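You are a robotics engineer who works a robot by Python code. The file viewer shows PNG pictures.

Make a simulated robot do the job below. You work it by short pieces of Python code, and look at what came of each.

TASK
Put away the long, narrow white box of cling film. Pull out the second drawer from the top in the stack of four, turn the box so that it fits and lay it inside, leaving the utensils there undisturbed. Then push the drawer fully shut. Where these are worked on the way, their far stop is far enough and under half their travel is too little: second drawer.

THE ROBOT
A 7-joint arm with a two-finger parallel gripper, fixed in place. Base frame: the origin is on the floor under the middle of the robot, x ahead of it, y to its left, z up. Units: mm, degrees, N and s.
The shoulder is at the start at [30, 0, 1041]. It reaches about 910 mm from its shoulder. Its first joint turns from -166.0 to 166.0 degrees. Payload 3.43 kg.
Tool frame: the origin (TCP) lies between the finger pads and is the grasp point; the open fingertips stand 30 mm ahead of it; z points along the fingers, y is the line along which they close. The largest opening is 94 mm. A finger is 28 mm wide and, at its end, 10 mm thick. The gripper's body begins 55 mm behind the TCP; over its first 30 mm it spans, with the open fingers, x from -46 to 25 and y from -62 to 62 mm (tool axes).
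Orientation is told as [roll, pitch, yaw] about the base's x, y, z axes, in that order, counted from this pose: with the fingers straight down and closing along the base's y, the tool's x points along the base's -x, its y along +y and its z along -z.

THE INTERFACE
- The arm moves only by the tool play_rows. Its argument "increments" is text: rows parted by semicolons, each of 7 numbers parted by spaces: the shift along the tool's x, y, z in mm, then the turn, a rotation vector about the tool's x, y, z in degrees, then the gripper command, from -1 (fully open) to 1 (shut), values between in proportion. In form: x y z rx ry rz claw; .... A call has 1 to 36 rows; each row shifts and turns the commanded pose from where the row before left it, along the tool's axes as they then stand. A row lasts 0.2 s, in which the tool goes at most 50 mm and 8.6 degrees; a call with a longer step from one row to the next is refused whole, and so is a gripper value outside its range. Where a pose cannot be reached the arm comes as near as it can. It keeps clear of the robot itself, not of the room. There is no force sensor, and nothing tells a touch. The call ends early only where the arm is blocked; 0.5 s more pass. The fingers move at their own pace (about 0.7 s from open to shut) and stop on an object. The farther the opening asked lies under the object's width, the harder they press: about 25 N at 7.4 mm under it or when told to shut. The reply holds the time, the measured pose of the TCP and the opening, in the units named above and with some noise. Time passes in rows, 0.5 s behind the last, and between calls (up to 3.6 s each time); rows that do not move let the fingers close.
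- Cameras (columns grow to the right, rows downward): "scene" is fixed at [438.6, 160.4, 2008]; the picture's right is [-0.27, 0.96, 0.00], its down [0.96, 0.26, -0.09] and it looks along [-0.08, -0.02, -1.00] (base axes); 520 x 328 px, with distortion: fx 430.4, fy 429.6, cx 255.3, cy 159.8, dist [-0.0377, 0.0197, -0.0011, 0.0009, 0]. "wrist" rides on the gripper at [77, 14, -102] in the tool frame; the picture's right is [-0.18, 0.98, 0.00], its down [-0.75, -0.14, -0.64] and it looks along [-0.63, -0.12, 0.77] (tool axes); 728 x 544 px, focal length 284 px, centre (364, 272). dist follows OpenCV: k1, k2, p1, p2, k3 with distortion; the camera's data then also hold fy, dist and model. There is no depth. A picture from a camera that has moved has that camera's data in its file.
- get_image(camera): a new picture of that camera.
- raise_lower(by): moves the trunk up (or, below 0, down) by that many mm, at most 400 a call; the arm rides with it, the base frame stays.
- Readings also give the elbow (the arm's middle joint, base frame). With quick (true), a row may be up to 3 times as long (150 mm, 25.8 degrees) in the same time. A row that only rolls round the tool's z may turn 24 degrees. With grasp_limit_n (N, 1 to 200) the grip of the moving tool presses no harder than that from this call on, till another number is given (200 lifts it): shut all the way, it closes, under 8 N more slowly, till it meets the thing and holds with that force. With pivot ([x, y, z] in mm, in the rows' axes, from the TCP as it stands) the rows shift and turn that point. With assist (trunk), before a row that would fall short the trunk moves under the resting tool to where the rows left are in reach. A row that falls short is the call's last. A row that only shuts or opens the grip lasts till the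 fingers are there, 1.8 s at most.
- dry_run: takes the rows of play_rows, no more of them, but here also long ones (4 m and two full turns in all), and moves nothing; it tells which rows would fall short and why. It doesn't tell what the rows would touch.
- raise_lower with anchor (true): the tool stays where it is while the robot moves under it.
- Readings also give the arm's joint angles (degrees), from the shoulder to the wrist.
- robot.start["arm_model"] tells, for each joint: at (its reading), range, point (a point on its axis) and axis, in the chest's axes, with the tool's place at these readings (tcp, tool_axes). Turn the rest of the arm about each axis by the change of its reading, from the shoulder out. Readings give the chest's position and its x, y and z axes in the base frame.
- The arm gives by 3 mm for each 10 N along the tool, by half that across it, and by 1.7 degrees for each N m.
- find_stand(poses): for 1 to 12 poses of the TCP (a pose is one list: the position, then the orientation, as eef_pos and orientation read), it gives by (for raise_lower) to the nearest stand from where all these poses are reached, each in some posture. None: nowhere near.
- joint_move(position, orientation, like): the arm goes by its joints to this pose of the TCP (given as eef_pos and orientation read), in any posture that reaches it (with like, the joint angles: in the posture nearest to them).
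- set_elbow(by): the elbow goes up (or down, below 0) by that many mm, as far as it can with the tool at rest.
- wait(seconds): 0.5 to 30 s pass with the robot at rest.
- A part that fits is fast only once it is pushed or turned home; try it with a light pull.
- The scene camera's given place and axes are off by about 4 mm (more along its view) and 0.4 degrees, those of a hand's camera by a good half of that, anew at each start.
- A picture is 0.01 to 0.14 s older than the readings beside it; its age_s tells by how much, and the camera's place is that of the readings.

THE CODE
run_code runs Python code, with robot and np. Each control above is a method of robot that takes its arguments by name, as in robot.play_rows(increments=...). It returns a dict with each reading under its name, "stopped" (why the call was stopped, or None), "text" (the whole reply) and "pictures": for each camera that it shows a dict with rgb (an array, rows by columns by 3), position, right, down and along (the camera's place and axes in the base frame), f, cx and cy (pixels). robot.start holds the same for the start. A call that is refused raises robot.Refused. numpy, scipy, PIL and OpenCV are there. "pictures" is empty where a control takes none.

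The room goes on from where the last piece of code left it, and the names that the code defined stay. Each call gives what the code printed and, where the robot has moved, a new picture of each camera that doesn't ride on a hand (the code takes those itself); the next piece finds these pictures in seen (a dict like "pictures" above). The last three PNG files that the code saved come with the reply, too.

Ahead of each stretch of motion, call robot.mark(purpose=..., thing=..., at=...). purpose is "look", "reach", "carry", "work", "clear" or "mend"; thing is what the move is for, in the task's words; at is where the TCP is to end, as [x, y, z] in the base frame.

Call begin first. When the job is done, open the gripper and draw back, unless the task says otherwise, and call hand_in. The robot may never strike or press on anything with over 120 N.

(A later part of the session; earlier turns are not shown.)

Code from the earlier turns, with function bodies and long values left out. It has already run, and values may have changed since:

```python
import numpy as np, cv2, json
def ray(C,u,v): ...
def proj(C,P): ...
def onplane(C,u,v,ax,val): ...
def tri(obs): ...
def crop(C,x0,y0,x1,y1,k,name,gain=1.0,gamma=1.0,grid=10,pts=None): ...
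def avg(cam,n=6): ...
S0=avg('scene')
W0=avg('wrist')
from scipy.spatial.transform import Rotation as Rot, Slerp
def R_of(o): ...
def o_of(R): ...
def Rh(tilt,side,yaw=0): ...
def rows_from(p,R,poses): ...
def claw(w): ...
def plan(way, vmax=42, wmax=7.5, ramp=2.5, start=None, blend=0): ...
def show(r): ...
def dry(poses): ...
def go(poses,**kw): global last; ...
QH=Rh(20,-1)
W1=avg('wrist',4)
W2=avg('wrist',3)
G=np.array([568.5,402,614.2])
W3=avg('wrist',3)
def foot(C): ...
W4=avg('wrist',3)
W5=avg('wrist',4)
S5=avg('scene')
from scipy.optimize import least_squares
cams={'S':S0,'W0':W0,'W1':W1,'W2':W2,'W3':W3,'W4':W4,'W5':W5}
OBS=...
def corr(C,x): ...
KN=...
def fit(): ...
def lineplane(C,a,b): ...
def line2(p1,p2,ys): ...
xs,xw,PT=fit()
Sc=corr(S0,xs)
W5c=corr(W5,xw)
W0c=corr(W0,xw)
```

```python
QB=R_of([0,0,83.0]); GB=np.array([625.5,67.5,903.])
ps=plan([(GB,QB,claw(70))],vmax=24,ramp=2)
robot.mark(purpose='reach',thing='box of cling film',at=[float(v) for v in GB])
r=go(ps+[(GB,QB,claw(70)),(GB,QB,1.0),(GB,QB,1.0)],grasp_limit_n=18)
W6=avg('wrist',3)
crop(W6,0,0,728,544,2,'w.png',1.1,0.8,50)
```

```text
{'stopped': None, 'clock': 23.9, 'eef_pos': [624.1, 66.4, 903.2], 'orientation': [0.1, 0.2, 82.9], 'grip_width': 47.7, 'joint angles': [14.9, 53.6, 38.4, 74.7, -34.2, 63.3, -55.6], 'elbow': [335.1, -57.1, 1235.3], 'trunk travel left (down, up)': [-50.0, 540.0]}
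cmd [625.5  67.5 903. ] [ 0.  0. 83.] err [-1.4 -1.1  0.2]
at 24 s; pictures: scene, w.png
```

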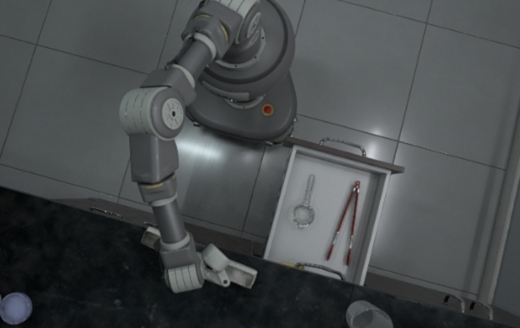

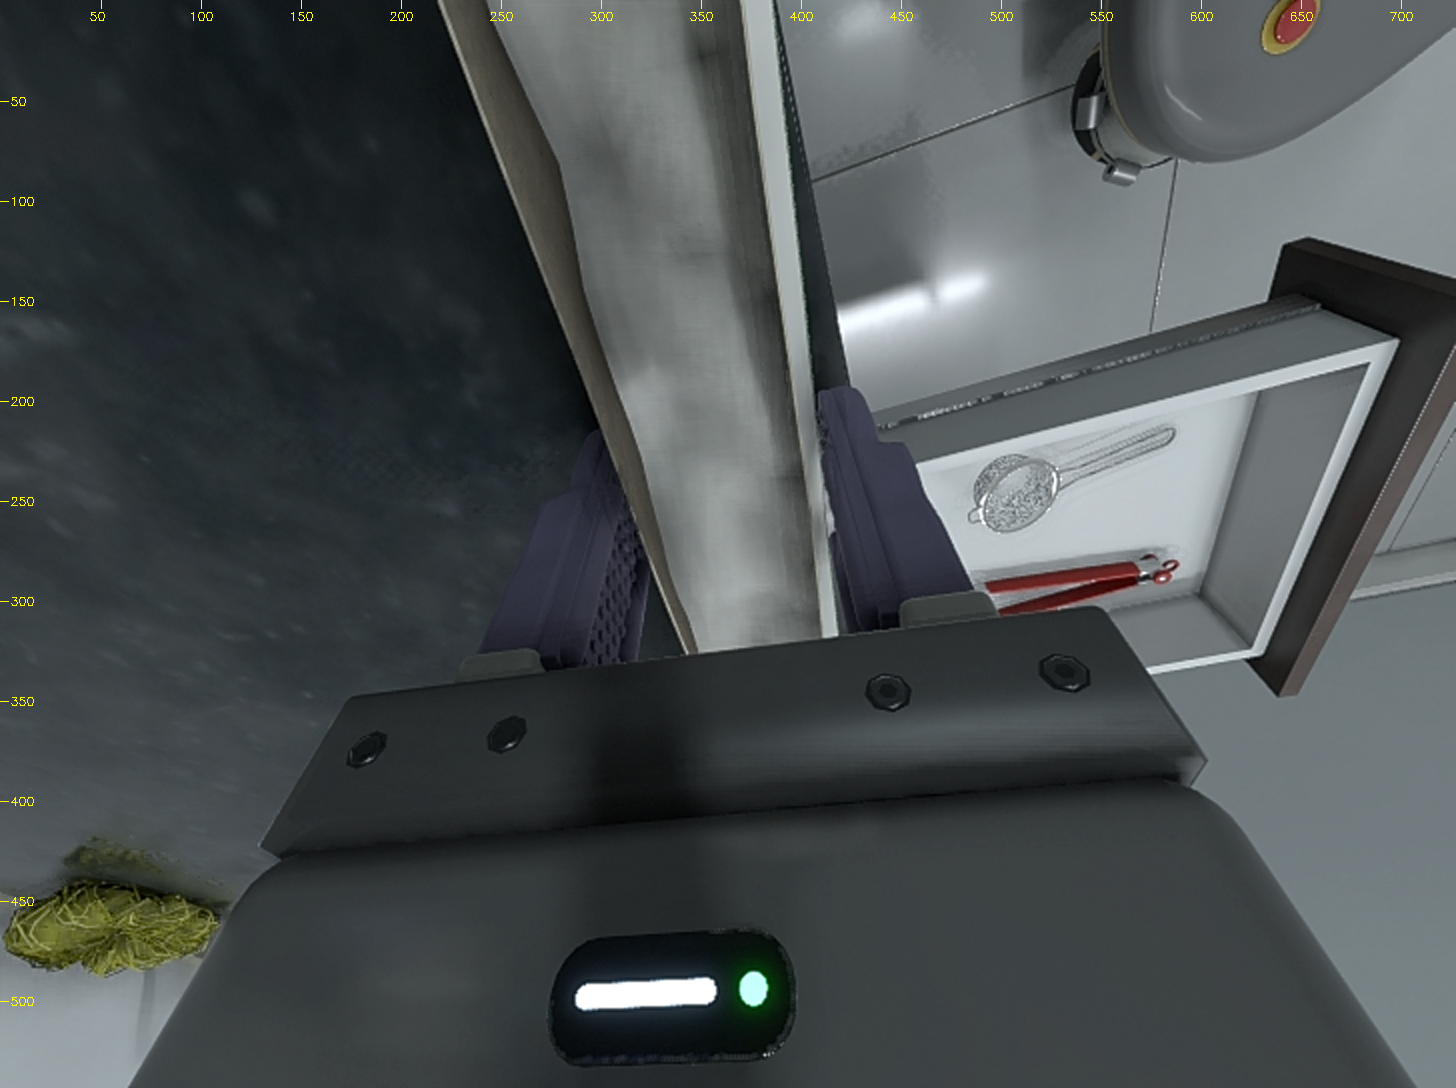

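```python
BX=np.array([[x,y,z] for x in np.linspace(-157,154,12) for y in (-24,0,24) for z in (-5,20,46)])  # tool frame; tool -x is the far end
def dbox(P,lo,hi): return np.linalg.norm(np.maximum(np.maximum(np.array(lo)-P,P-np.array(hi)),0),axis=1).min()
OB={'counter':((589,-900,825),(1200,1200,857.5)),'h1':((568,318,748),(616,490,763)),'top':((614,200,686),(640,600,830)),'front':((222,208,538),(244,596,685)),'inner':((240,240,560),(256,565,655)),'jug':((610,455,857),(760,600,1030))}
def check(ps):
    for p,Q,g in ps:
        P=p+BX@Q.T; A=p+np.array([[-102,y,z] for y in (-5,45) for z in (-100,-155)])@Q.T
        print(p,o_of(Q),{k:int(dbox(P,*v)) for k,v in OB.items()},'low',round(P[:,2].min()),'att',int(min(dbox(A,*v) for v in OB.values())))
YAW=-2.5
HOV=np.array([390,413,815.]); QV=R_of([0,8,YAW])
ps=plan([(GB+[-4,0,62],QB,1.0),(np.array([480,240,965.]),R_of([0,0,42]),1.0),(np.array([392,400,925.]),R_of([0,4,2]),1.0),(HOV,QV,1.0)],vmax=36,wmax=6.5,ramp=3,blend=1.2)
check(ps); t=dry(ps); print(len(ps),t)
```

```text
[625.1  67.5 908.8] [ 0.  0. 83.] {'counter': 5, 'h1': 135, 'top': 32, 'front': 411, 'inner': 418, 'jug': 228} low 863 att 151
[624.   67.5 926. ] [ 0.  0. 83.] {'counter': 22, 'h1': 148, 'top': 50, 'front': 418, 'inner': 426, 'jug': 228} low 880 att 168
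[618.1  73.  947.5] [ 0.   0.  81.7] {'counter': 44, 'h1': 163, 'top': 71, 'front': 425, 'inner': 435, 'jug': 223} low 902 att 190
[604.8  88.1 962.2] [ 0.   0.  78.1] {'counter': 58, 'h1': 169, 'top': 86, 'front': 422, 'inner': 435, 'jug': 208} low 916 att 204
[584.8 112.3 965. ] [ 0.   0.  72.4] {'counter': 61, 'h1': 163, 'top': 89, 'front': 404, 'inner': 421, 'jug': 185} low 919 att 207
[563.2 138.5 965. ] [ 0.   0.  66.1] {'counter': 61, 'h1': 158, 'top': 89, 'front': 377, 'inner': 398, 'jug': 163} low 919 att 207
[541.7 164.8 965. ] [ 0.   0.  59.9] {'counter': 61, 'h1': 156, 'top': 89, 'front': 346, 'inner': 371, 'jug': 142} low 919 att 191
[520.1 191.1 965. ] [ 0.   0.  53.6] {'counter': 61, 'h1': 156, 'top': 89, 'front': 313, 'inner': 342, 'jug': 124} low 919 att 172
[498.9 217.3 964.7] [ 0.   0.  47.4] {'counter': 61, 'h1': 155, 'top': 88, 'front': 282, 'inner': 313, 'jug': 108} low 919 att 155
[480.3 243.1 962.4] [ 0.1  0.2 41.1] {'counter': 58, 'h1': 152, 'top': 85, 'front': 259, 'inner': 289, 'jug': 94} low 916 att 141
[464.5 268.3 957.9] [ 0.2  0.7 34.9] {'counter': 52, 'h1': 146, 'top': 80, 'front': 242, 'inner': 270, 'jug': 82} low 910 att 128
[450.8 293.2 951.7] [ 0.3  1.3 28.7] {'counter': 44, 'h1': 138, 'top': 73, 'front': 232, 'inner': 258, 'jug': 73} low 902 att 116
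[437.1 318.  945.5] [ 0.4  1.9 22.5] {'counter': 36, 'h1': 131, 'top': 68, 'front': 223, 'inner': 251, 'jug': 66} low 894 att 108
[423.4 342.9 939.3] [ 0.3  2.6 16.3] {'counter': 30, 'h1': 123, 'top': 66, 'front': 216, 'inner': 245, 'jug': 61} low 886 att 104
[409.7 367.8 933.1] [ 0.2  3.2 10.1] {'counter': 31, 'h1': 115, 'top': 68, 'front': 210, 'inner': 240, 'jug': 61} low 878 att 105
[398.8 388.2 920.9] [0.1 4.  4.9] {'counter': 35, 'h1': 102, 'top': 69, 'front': 200, 'inner': 229, 'jug': 64} low 864 att 107
[392.6 401.2 898.6] [0.1 4.9 1.4] {'counter': 41, 'h1': 79, 'top': 69, 'front': 179, 'inner': 208, 'jug': 66} low 839 att 104
[390.9 406.9 866.5] [ 0.   6.1 -0.4] {'counter': 41, 'h1': 48, 'top': 68, 'front': 150, 'inner': 179, 'jug': 67} low 804 att 100
[390.4 410.3 837.9] [ 0.   7.2 -1.6] {'counter': 41, 'h1': 28, 'top': 66, 'front': 123, 'inner': 152, 'jug': 75} low 773 att 97
[390.1 412.3 820.7] [ 0.   7.8 -2.3] {'counter': 46, 'h1': 27, 'top': 66, 'front': 108, 'inner': 136, 'jug': 85} low 754 att 95
[390. 413. 815.] [ 0.   8.  -2.5] {'counter': 49, 'h1': 26, 'top': 66, 'front': 102, 'inner': 131, 'jug': 89} low 748 att 92
21 every row is in reach
at 24 s; pictures: scene
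```

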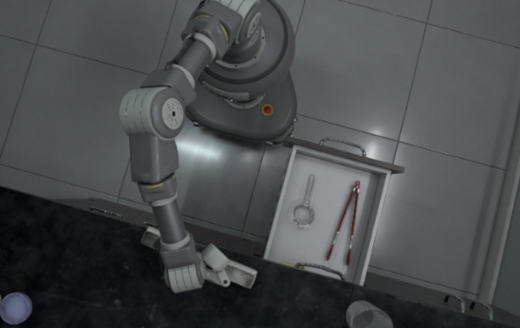

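```python
robot.mark(purpose='carry',thing='box of cling film',at=[float(v) for v in HOV])
r=go(ps)
W7=avg('wrist',4);S7=avg('scene')
p=np.array(r['eef_pos']);Q=R_of(r['orientation'])
cor=p+np.array([[x,y,-5] for x in (-156,153) for y in (-22,22)])@Q.T
crop(W7,0,0,728,544,2,'w.png',1.1,0.9,50)
crop(S7,255,120,410,295,6,'c.png',1.2,1.0,10,proj(corr(S7,xs),cor))
```

```text
{'stopped': None, 'clock': 28.8, 'eef_pos': [388.6, 412.8, 814.1], 'orientation': [-0.1, 7.8, -2.3], 'grip_width': 47.7, 'joint angles': [-32.0, 53.8, 22.9, 85.6, -16.5, 49.3, 60.7], 'elbow': [288.4, 180.3, 1229.4], 'trunk travel left (down, up)': [-50.0, 540.0]}
cmd [390. 413. 815.] [ 0.   8.  -2.5] err [-1.4 -0.2 -0.9]
at 29 s; pictures: scene, w.png, c.png
```

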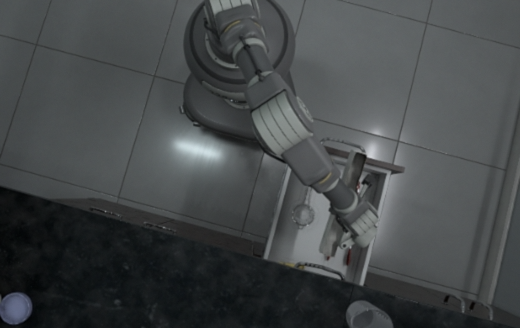

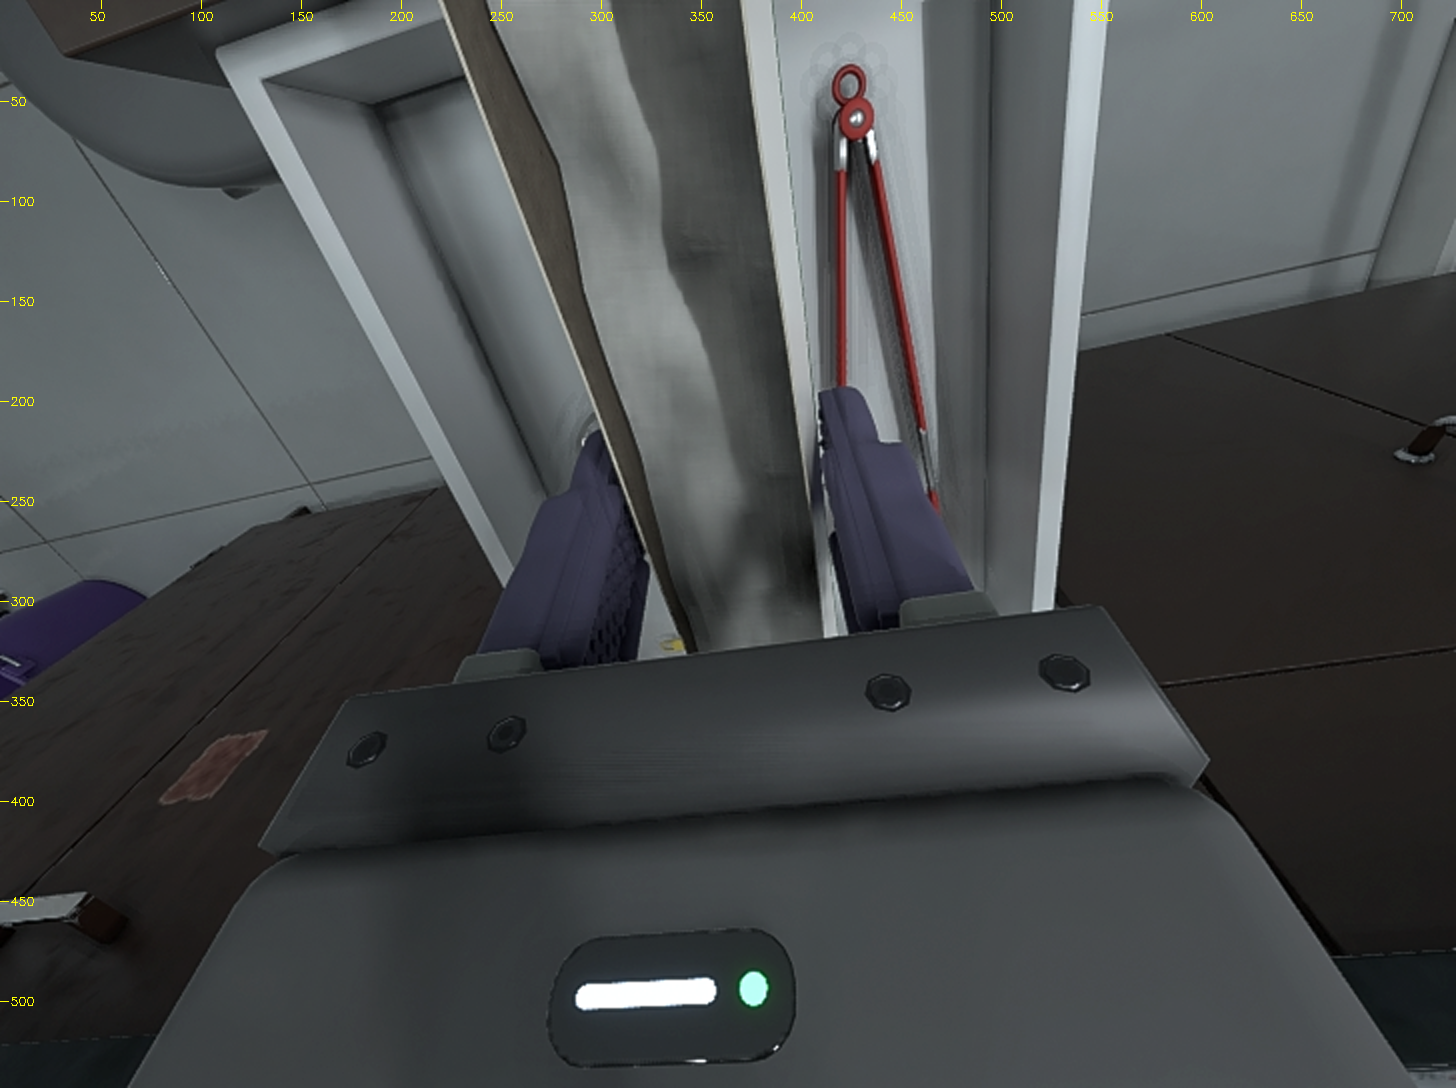

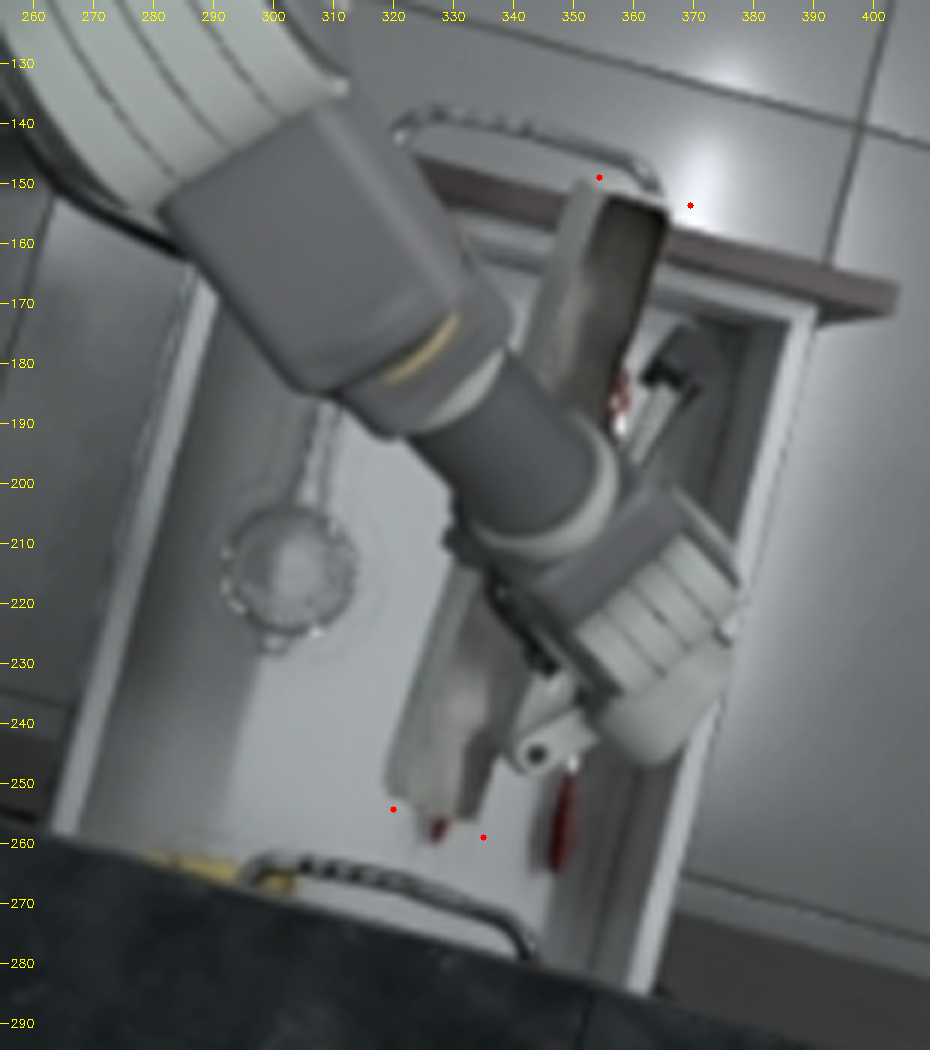

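```python
cams['W6']=W6;cams['W7']=W7
OBS['iFL'].update({'W7':(130,39),'W6':(685,181)});OBS['ring'].update({'W7':(424,41.5),'W6':(585,281.5)})
OBS['flFR']['W6']=(599,297);OBS['iFR']['W6']=(625,325);OBS['stip']['W6']=(587,216.5)
OBS['pivot']={'S':(356.9,186.2),'W5':(558.5,264),'W6':(581,288),'W7':(427.5,58.5)}
OBS['oFL']={'W5':(650.3,151.5),'W6':(699.5,169),'W7':(108,24.5)}
OBS['shook']={'S':(300,227.7),'W6':(485,257.5)}
xs,xw,PT=fit()
for n in ('iFL','oFL','iFR','flFR','ring','pivot','stip','shook','tR','fL'): print(n,PT[n])
Sc=corr(S0,xs);W7c=corr(W7,xw);W6c=corr(W6,xw)
print('floor FL',onplane(W7c,190,53,1,PT['iFL'][1]), 'floor R',[onplane(W7c,u,v,1,PT['iFR'][1]) for u,v in ((494,60),(493,250))])
for k,(u,v,z) in {'strainer R':(314,217,605),'strainer R2':(312,209,605),'tongs L':(326,259.5,580),'tongs L2':(336.5,231,580),'tongs L3':(351.5,190,580)}.items():
    print(k,onplane(Sc,u,v,2,z))
print('tongs W7',[onplane(W7c,u,v,2,585) for u,v in ((417,90),(418,190))])
crop(W7,90,0,250,120,8,'a.png',1.3,0.8,10)
crop(W6,470,200,620,330,8,'b.png',1.1,1.0,10)
```

```text
scene [4.93, -1.43, -7.31, 0.11, 0.22, 0.21] wrist [-0.45, -0.84, 1.06, -0.06, -0.04, 0.17] rms 0.46544030361855937
iFL [251.8 255.2 651.3]
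oFL [240.  243.8 650.3]
iFR [253.  552.1 652.2]
flFR [255.8 552.4 577.3]
ring [298.8 483.  586.9]
pivot [312.9 482.6 600.7]
stip [311.3 332.9 575. ]
shook [492.  334.2 616.1]
tR [570.4 518.9 580.2]
fL [225.6 211.1 683.4]
floor FL [252.1 255.2 567.2] floor R [array([327.3, 552.1, 568.5]), array([544.7, 552.1, 571.5])]
strainer R [446.9 370.8 605. ]
strainer R2 [423.4 358.  605. ]
tongs L [571.8 447.7 580. ]
tongs L2 [472.4 458.1 580. ]
tongs L3 [327.8 473.  580. ]
tongs W7 [array([334.8, 472.1, 585. ]), array([435. , 460.4, 585. ])]
at 29 s; pictures: a.png, b.png
```

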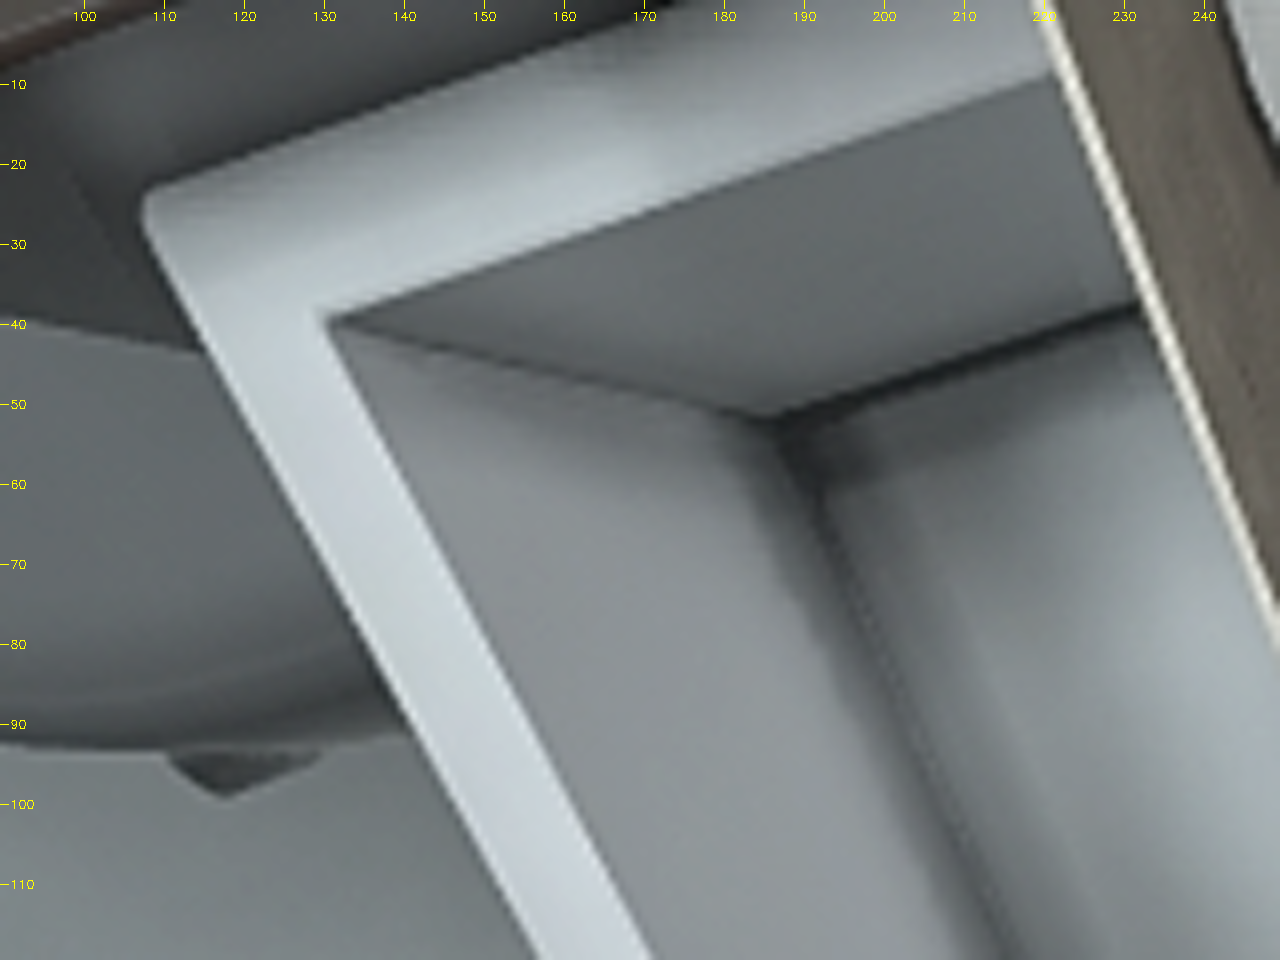

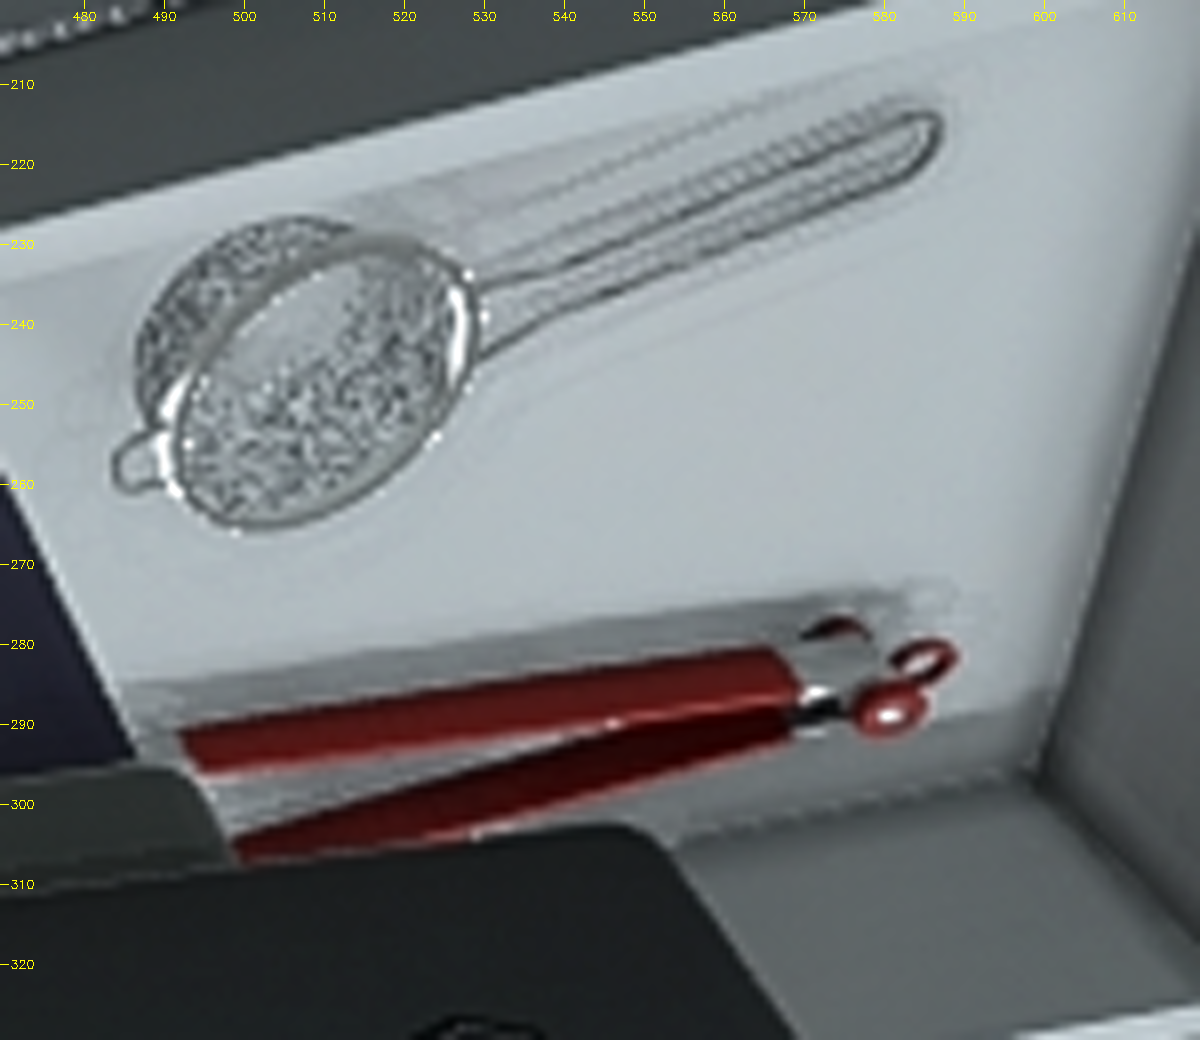

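```python
OB['inner']=((240,240,560),(253,565,652)); OB['front']=((222,208,538),(241,596,684))
QP=R_of([0,0,YAW]); PL=np.array([419,412.5,619.])
ps=plan([(np.array([394,413,755.]),QV,1.0),(np.array([419,412.5,700.]),R_of([0,5,YAW]),1.0),(np.array([419,412.5,652.]),QP,1.0),(PL,QP,1.0)],vmax=20,wmax=3,ramp=3.5,blend=0.8)
check(ps); t=dry(ps); print(len(ps),t)
m=min(dbox(p+BX@Q.T,*v) for p,Q,g in ps for v in OB.values()); print(m)
assert m>8 and 'every row' in t
robot.mark(purpose='carry',thing='box of cling film',at=[float(v) for v in PL])
r=go(ps)
W8=avg('wrist',4);S8=avg('scene')
crop(W8,0,0,728,544,2,'w.png',1.2,0.8,50)
crop(S8,255,120,410,295,6,'c.png',1.2,1.0,10)
```

```text
[390.2 413.  812.3] [ 0.   8.  -2.5] {'counter': 51, 'h1': 25, 'top': 66, 'front': 101, 'inner': 132, 'jug': 91} low 745 att 91
[390.7 413.  804.1] [ 0.   8.  -2.5] {'counter': 55, 'h1': 23, 'top': 66, 'front': 93, 'inner': 124, 'jug': 96} low 737 att 87
[391.6 413.  790.5] [ 0.   8.  -2.5] {'counter': 65, 'h1': 22, 'top': 65, 'front': 80, 'inner': 110, 'jug': 106} low 723 att 82
[392.9 413.  771.5] [ 0.   8.  -2.5] {'counter': 80, 'h1': 18, 'top': 64, 'front': 62, 'inner': 91, 'jug': 121} low 704 att 79
[396.2 413.  753. ] [ 0.   7.7 -2.5] {'counter': 95, 'h1': 18, 'top': 60, 'front': 44, 'inner': 73, 'jug': 135} low 686 att 76
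[402.9 412.8 735.4] [ 0.   6.9 -2.5] {'counter': 107, 'h1': 27, 'top': 53, 'front': 24, 'inner': 56, 'jug': 146} low 671 att 67
[410.8 412.7 718. ] [ 0.   6.  -2.5] {'counter': 120, 'h1': 41, 'top': 45, 'front': 11, 'inner': 36, 'jug': 158} low 656 att 58
[417.  412.5 700.3] [ 0.   4.8 -2.5] {'counter': 133, 'h1': 55, 'top': 39, 'front': 17, 'inner': 16, 'jug': 170} low 641 att 48
[419.  412.5 681.6] [ 0.   3.1 -2.5] {'counter': 147, 'h1': 69, 'top': 37, 'front': 20, 'inner': 8, 'jug': 183} low 627 att 41
[419.  412.5 662.6] [ 0.   1.2 -2.5] {'counter': 161, 'h1': 83, 'top': 42, 'front': 22, 'inner': 10, 'jug': 197} low 613 att 43
[419.  412.5 643.5] [ 0.   0.1 -2.5] {'counter': 177, 'h1': 99, 'top': 52, 'front': 23, 'inner': 11, 'jug': 212} low 597 att 45
[419.  412.5 629.9] [ 0.   0.  -2.5] {'counter': 190, 'h1': 113, 'top': 63, 'front': 23, 'inner': 11, 'jug': 225} low 584 att 48
[419.  412.5 621.7] [ 0.   0.  -2.5] {'counter': 198, 'h1': 121, 'top': 69, 'front': 23, 'inner': 11, 'jug': 234} low 576 att 47
[419.  412.5 619. ] [ 0.   0.  -2.5] {'counter': 201, 'h1': 124, 'top': 72, 'front': 23, 'inner': 11, 'jug': 236} low 573 att 46
14 every row is in reach
8.84751088123221
{'stopped': None, 'clock': 31.9, 'eef_pos': [417.8, 412.5, 619.8], 'orientation': [0.1, 0.0, -2.6], 'grip_width': 47.7, 'joint angles': [-39.1, 76.3, 12.4, 73.8, -22.9, 32.2, 64.4], 'elbow': [306.3, 233.9, 1090.2], 'trunk travel left (down, up)': [-50.0, 540.0]}
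cmd [419.  412.5 619. ] [ 0.   0.  -2.5] err [-1.2  0.   0.8]
at 32 s; pictures: scene, w.png, c.png
```

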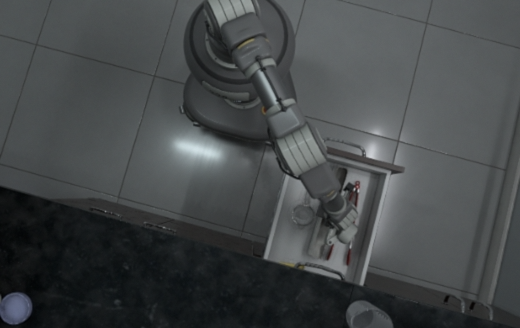

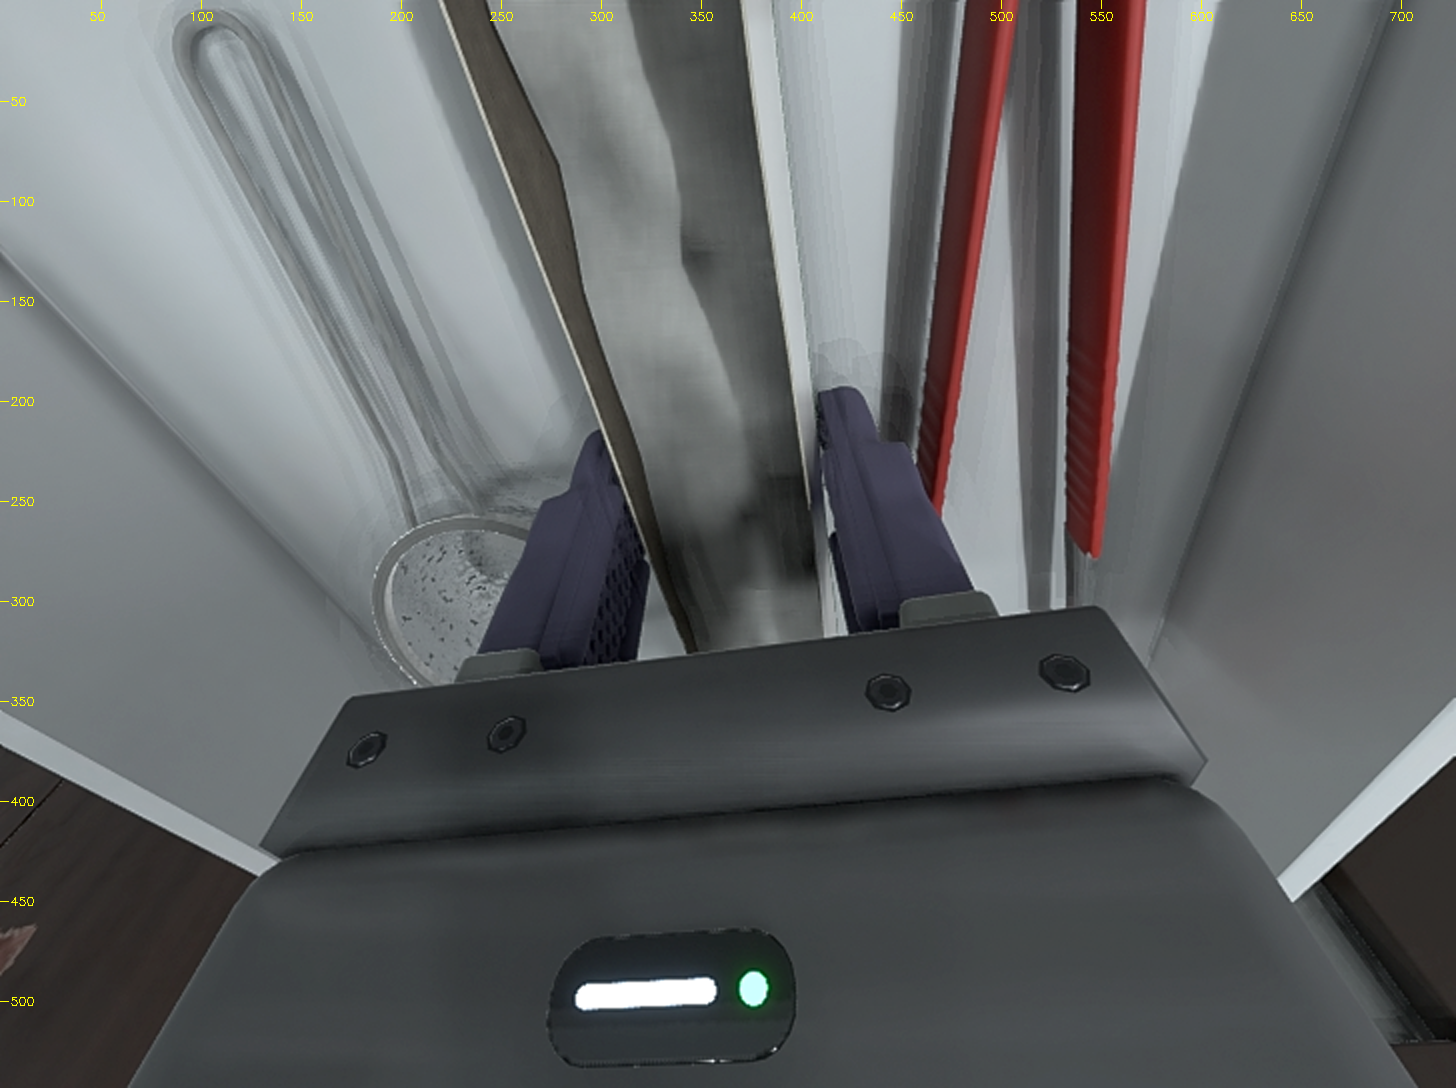

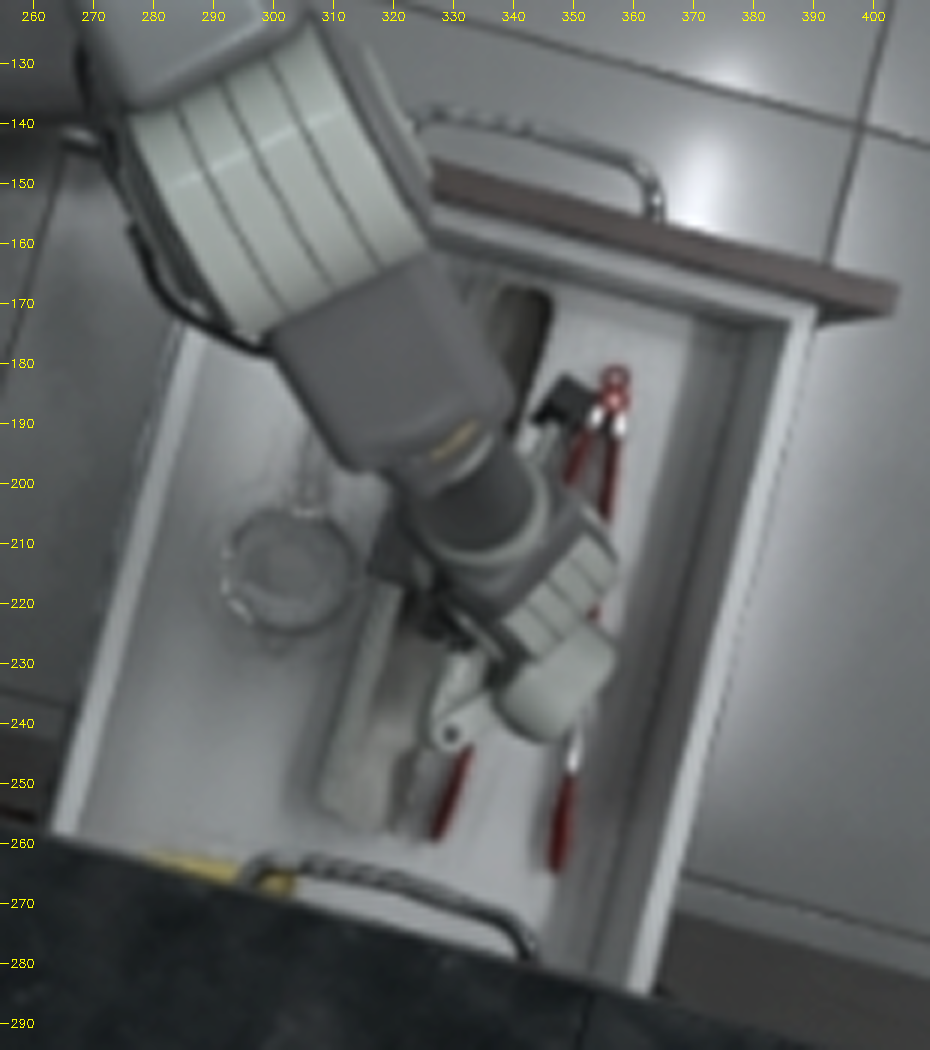

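```python
W8c=corr(W8,xw)
print(tri([(W8c,102,13),(W6c,586.7,216.5),(Sc,311.8,174)]), [onplane(W8c,u,v,1,y) for u,v,y in ((685,20,552),(600,255,552),(20,147,254.5),(170,310,254.5))])
UP=np.array([412,412,735.])
g=claw(57)
ps=[(PL,QP,g),(PL,QP,g)]+plan([(PL+[0,0,60],QP,g),(UP,QP,g)],vmax=32,ramp=2,start=[PL,QP,g],blend=0.5)
robot.mark(purpose='clear',thing='box of cling film',at=[float(v) for v in UP])
r=go(ps)
W9=avg('wrist',3);S9=avg('scene')
crop(W9,0,0,728,544,2,'w.png',1.2,0.8,50)
```

```text
(array([311.1, 333.9, 574.2]), [1.4121677016383027, 1.2557638450819408, 2.019386217985849]) [array([366.3, 552. , 572.3]), array([482.7, 552. , 572.5]), array([343.2, 254.5, 571.6]), array([459.3, 254.5, 576.4])]
{'stopped': None, 'clock': 34.4, 'eef_pos': [410.7, 412.1, 734.5], 'orientation': [0.1, 0.0, -2.6], 'grip_width': 56.7, 'joint angles': [-37.4, 61.0, 15.3, 84.3, -22.1, 37.6, 65.5], 'elbow': [291.6, 211.7, 1185.3], 'trunk travel left (down, up)': [-50.0, 540.0]}
cmd [412. 412. 735.] [ 0.   0.  -2.5] err [-1.3  0.1 -0.5]
at 34 s; pictures: scene, w.png
```

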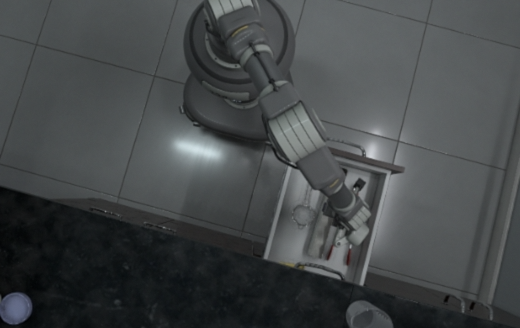

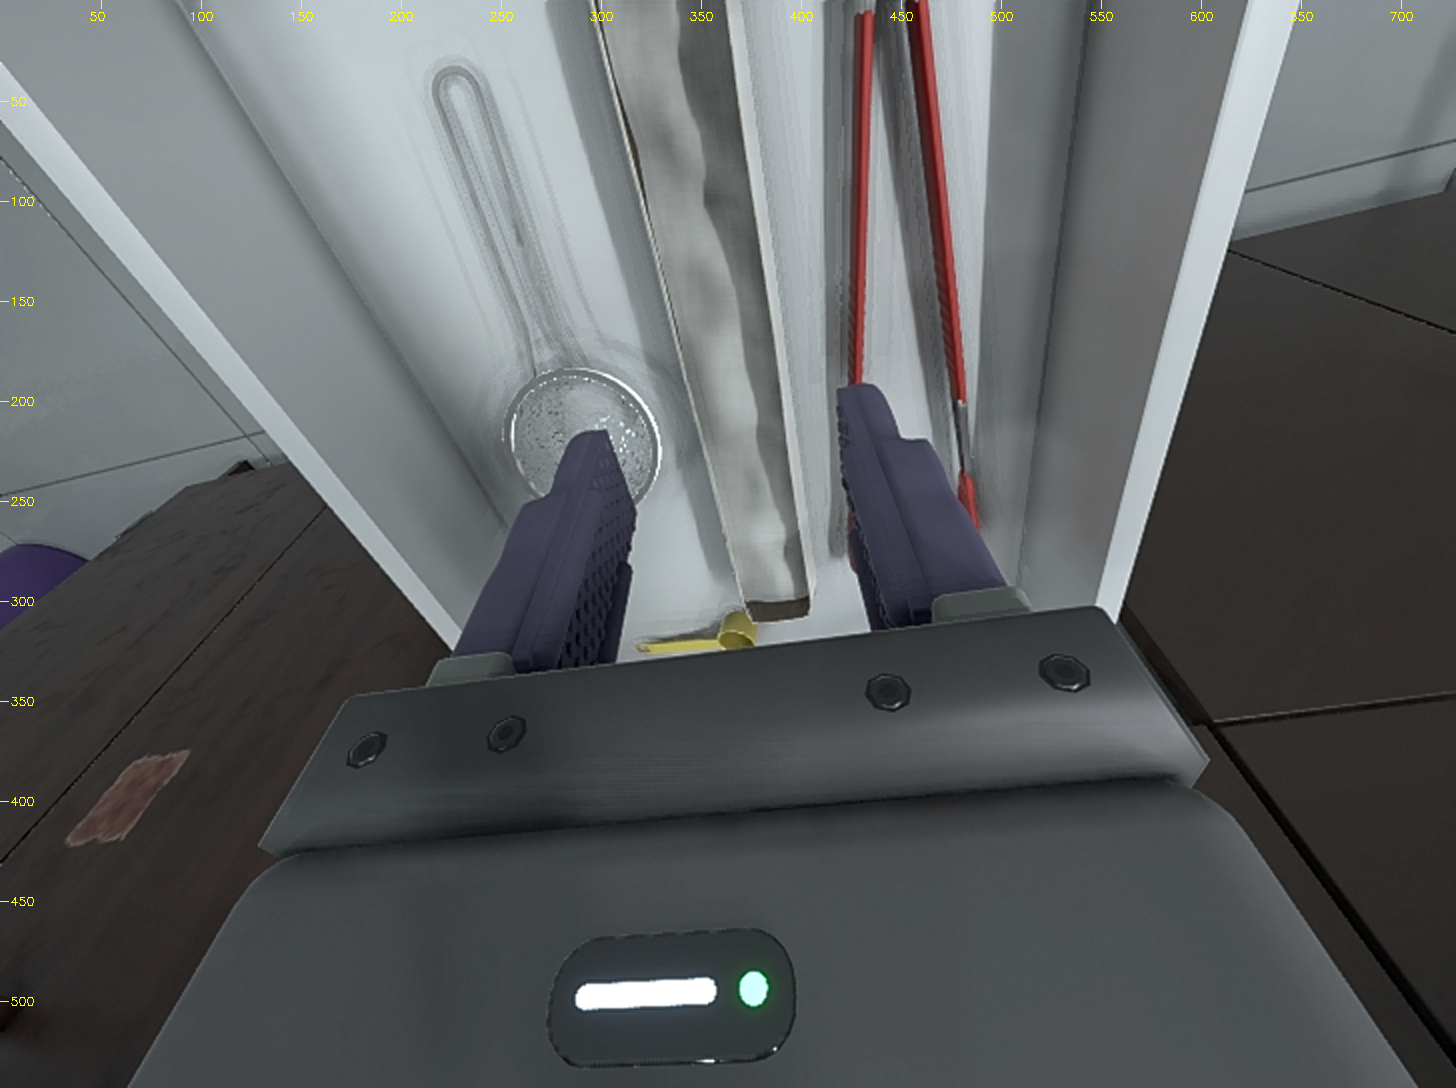

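```python
HP=np.array([[x,y,z] for x in (-14,14) for y in (-38,-26,26,38) for z in (30,0,-30)]+[[x,y,z] for x in (-46,25) for y in (-62,0,62) for z in (-55,-85)]+[[92,y,z] for y in (-2,30) for z in (-85,-120)]+[[-102,y,z] for y in (-5,45) for z in (-100,-155)])
OB2=dict(OB); OB2['bar']=((171,320,605),(184,485,618)); OB2['box']=((240,240,560),(615,565,652))
G2=np.array([169.5,402,614.2]); back=G2-48*QH[:,2]
Qa=Rh(55,-1); sl=Slerp([0,1],Rot.from_matrix([QP,Qa]))
ps=plan([(np.array([290,405,790.]),sl(0.48).as_matrix(),claw(54)),(np.array([140,402,765.]),Qa,claw(50)),(back+[-6,0,2],QH,claw(48)),(G2,QH,claw(42))],vmax=32,wmax=7.5,ramp=3,blend=1.0)
for p,Q,g in ps:
    P=p+HP@Q.T; print(p,o_of(Q),{k:int(dbox(P,*OB2[k])) for k in ('front','bar','box','h1','counter')})
print(len(ps),dry(ps+plan([(G+[3,0,0],QH,1.0)],start=ps[-1],vmax=50,ramp=0.01)))
```

```text
[408.8 411.8 736.4] [-0.3 -0.3 -1.4] {'front': 154, 'bar': 228, 'box': 54, 'h1': 93, 'counter': 77}
[399.4 411.3 740.7] [-1.4 -1.3  2. ] {'front': 146, 'bar': 220, 'box': 57, 'h1': 105, 'counter': 89}
[383.6 410.4 747.8] [-3.3 -2.9  7.6] {'front': 129, 'bar': 206, 'box': 63, 'h1': 126, 'counter': 109}
[364.7 409.3 756.3] [-5.7 -4.4 14.4] {'front': 110, 'bar': 191, 'box': 69, 'h1': 151, 'counter': 134}
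[345.7 408.2 764.9] [-8.3 -5.7 21.3] {'front': 94, 'bar': 178, 'box': 76, 'h1': 179, 'counter': 162}
[326.8 407.1 773.4] [-11.1  -6.7  28.2] {'front': 80, 'bar': 167, 'box': 83, 'h1': 201, 'counter': 191}
[307.9 406.  781.8] [-14.   -7.3  35.2] {'front': 71, 'bar': 158, 'box': 90, 'h1': 221, 'counter': 222}
[288.1 405.1 786.7] [-16.9  -7.5  42.3] {'front': 65, 'bar': 150, 'box': 93, 'h1': 237, 'counter': 244}
[267.3 404.5 786.2] [-19.8  -7.4  49.3] {'front': 59, 'bar': 138, 'box': 91, 'h1': 255, 'counter': 268}
[245.8 404.1 782.6] [-22.7  -7.   56.3] {'front': 54, 'bar': 126, 'box': 88, 'h1': 274, 'counter': 292}
[224.3 403.7 779.1] [-25.5  -6.2  63.3] {'front': 54, 'bar': 117, 'box': 89, 'h1': 294, 'counter': 318}
[202.9 403.3 775.5] [-28.2  -5.   70.2] {'front': 57, 'bar': 112, 'box': 94, 'h1': 315, 'counter': 341}
[181.4 402.8 771.9] [-30.7  -3.6  77. ] {'front': 66, 'bar': 108, 'box': 102, 'h1': 336, 'counter': 362}
[160.1 402.4 768.1] [-33.1  -1.9  83.7] {'front': 76, 'bar': 107, 'box': 113, 'h1': 358, 'counter': 384}
[143.9 402.1 757. ] [-36.8  -0.5  88.4] {'front': 75, 'bar': 100, 'box': 112, 'h1': 375, 'counter': 402}
[135.2 402.  735.5] [-42.8   0.   90. ] {'front': 66, 'bar': 82, 'box': 102, 'h1': 384, 'counter': 414}
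[130.7 402.  708. ] [-50.1   0.   90. ] {'front': 55, 'bar': 58, 'box': 89, 'h1': 391, 'counter': 424}
[126.2 402.  680.6] [-57.3   0.   90. ] {'front': 51, 'bar': 41, 'box': 81, 'h1': 399, 'counter': 436}
[122.9 402.  653.7] [-64.3   0.   90. ] {'front': 55, 'bar': 32, 'box': 77, 'h1': 408, 'counter': 448}
[131.5 402.  632.8] [-68.8   0.   90. ] {'front': 48, 'bar': 22, 'box': 66, 'h1': 405, 'counter': 448}
[150.1 402.  621.2] [-70.   0.  90.] {'front': 30, 'bar': 17, 'box': 48, 'h1': 390, 'counter': 435}
[164.6 402.  616. ] [-70.   0.  90.] {'front': 16, 'bar': 20, 'box': 34, 'h1': 377, 'counter': 424}
[169.5 402.  614.2] [-70.   0.  90.] {'front': 11, 'bar': 18, 'box': 29, 'h1': 373, 'counter': 421}
23 every row is in reach
at 34 s; pictures: scene
```

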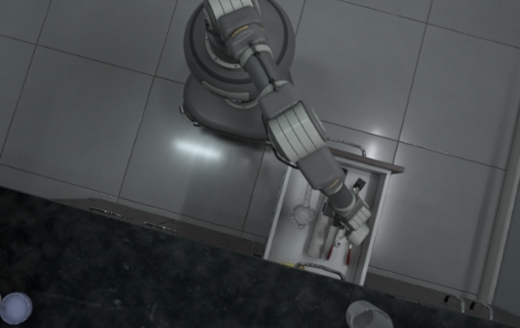

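```python
ps=plan([(np.array([290,405,790.]),sl(0.48).as_matrix(),claw(54)),(np.array([136,402,765.]),Qa,claw(50)),(back+[-4,0,1],QH,claw(48))],vmax=32,wmax=7.5,ramp=2.5,blend=1.0)
ps+=plan([(G2,QH,claw(42))],vmax=18,ramp=1.5,start=ps[-1])
ps+=[(G2,QH,claw(42)),(G2,QH,1.0)]
t=dry(ps);print(len(ps),t); assert 'every row' in t
robot.mark(purpose='reach',thing='handle of the second drawer',at=[float(v) for v in G2])
r=go(ps,grasp_limit_n=200)
W10=avg('wrist',3);S10=avg('scene');print(foot(W10))
crop(W10,0,0,728,544,2,'w.png',1.2,0.8,50)
crop(S10,255,120,410,295,6,'c.png',1.2,1.0,10)
```

```text
28 every row is in reach
{'stopped': None, 'clock': 41.1, 'eef_pos': [169.6, 402.6, 613.3], 'orientation': [-70.1, 0.0, 89.9], 'grip_width': 11.1, 'joint angles': [-105.0, 88.1, -8.1, 91.9, -74.3, 62.4, 87.7], 'elbow': [-57.4, 354.8, 1016.4], 'trunk travel left (down, up)': [-50.0, 540.0]}
cmd [169.5 402.  614.2] [-70.   0.  90.] err [ 0.1  0.6 -0.9]
(0, -2, 0.9178100824356079)
at 41 s; pictures: scene, w.png, c.png
```

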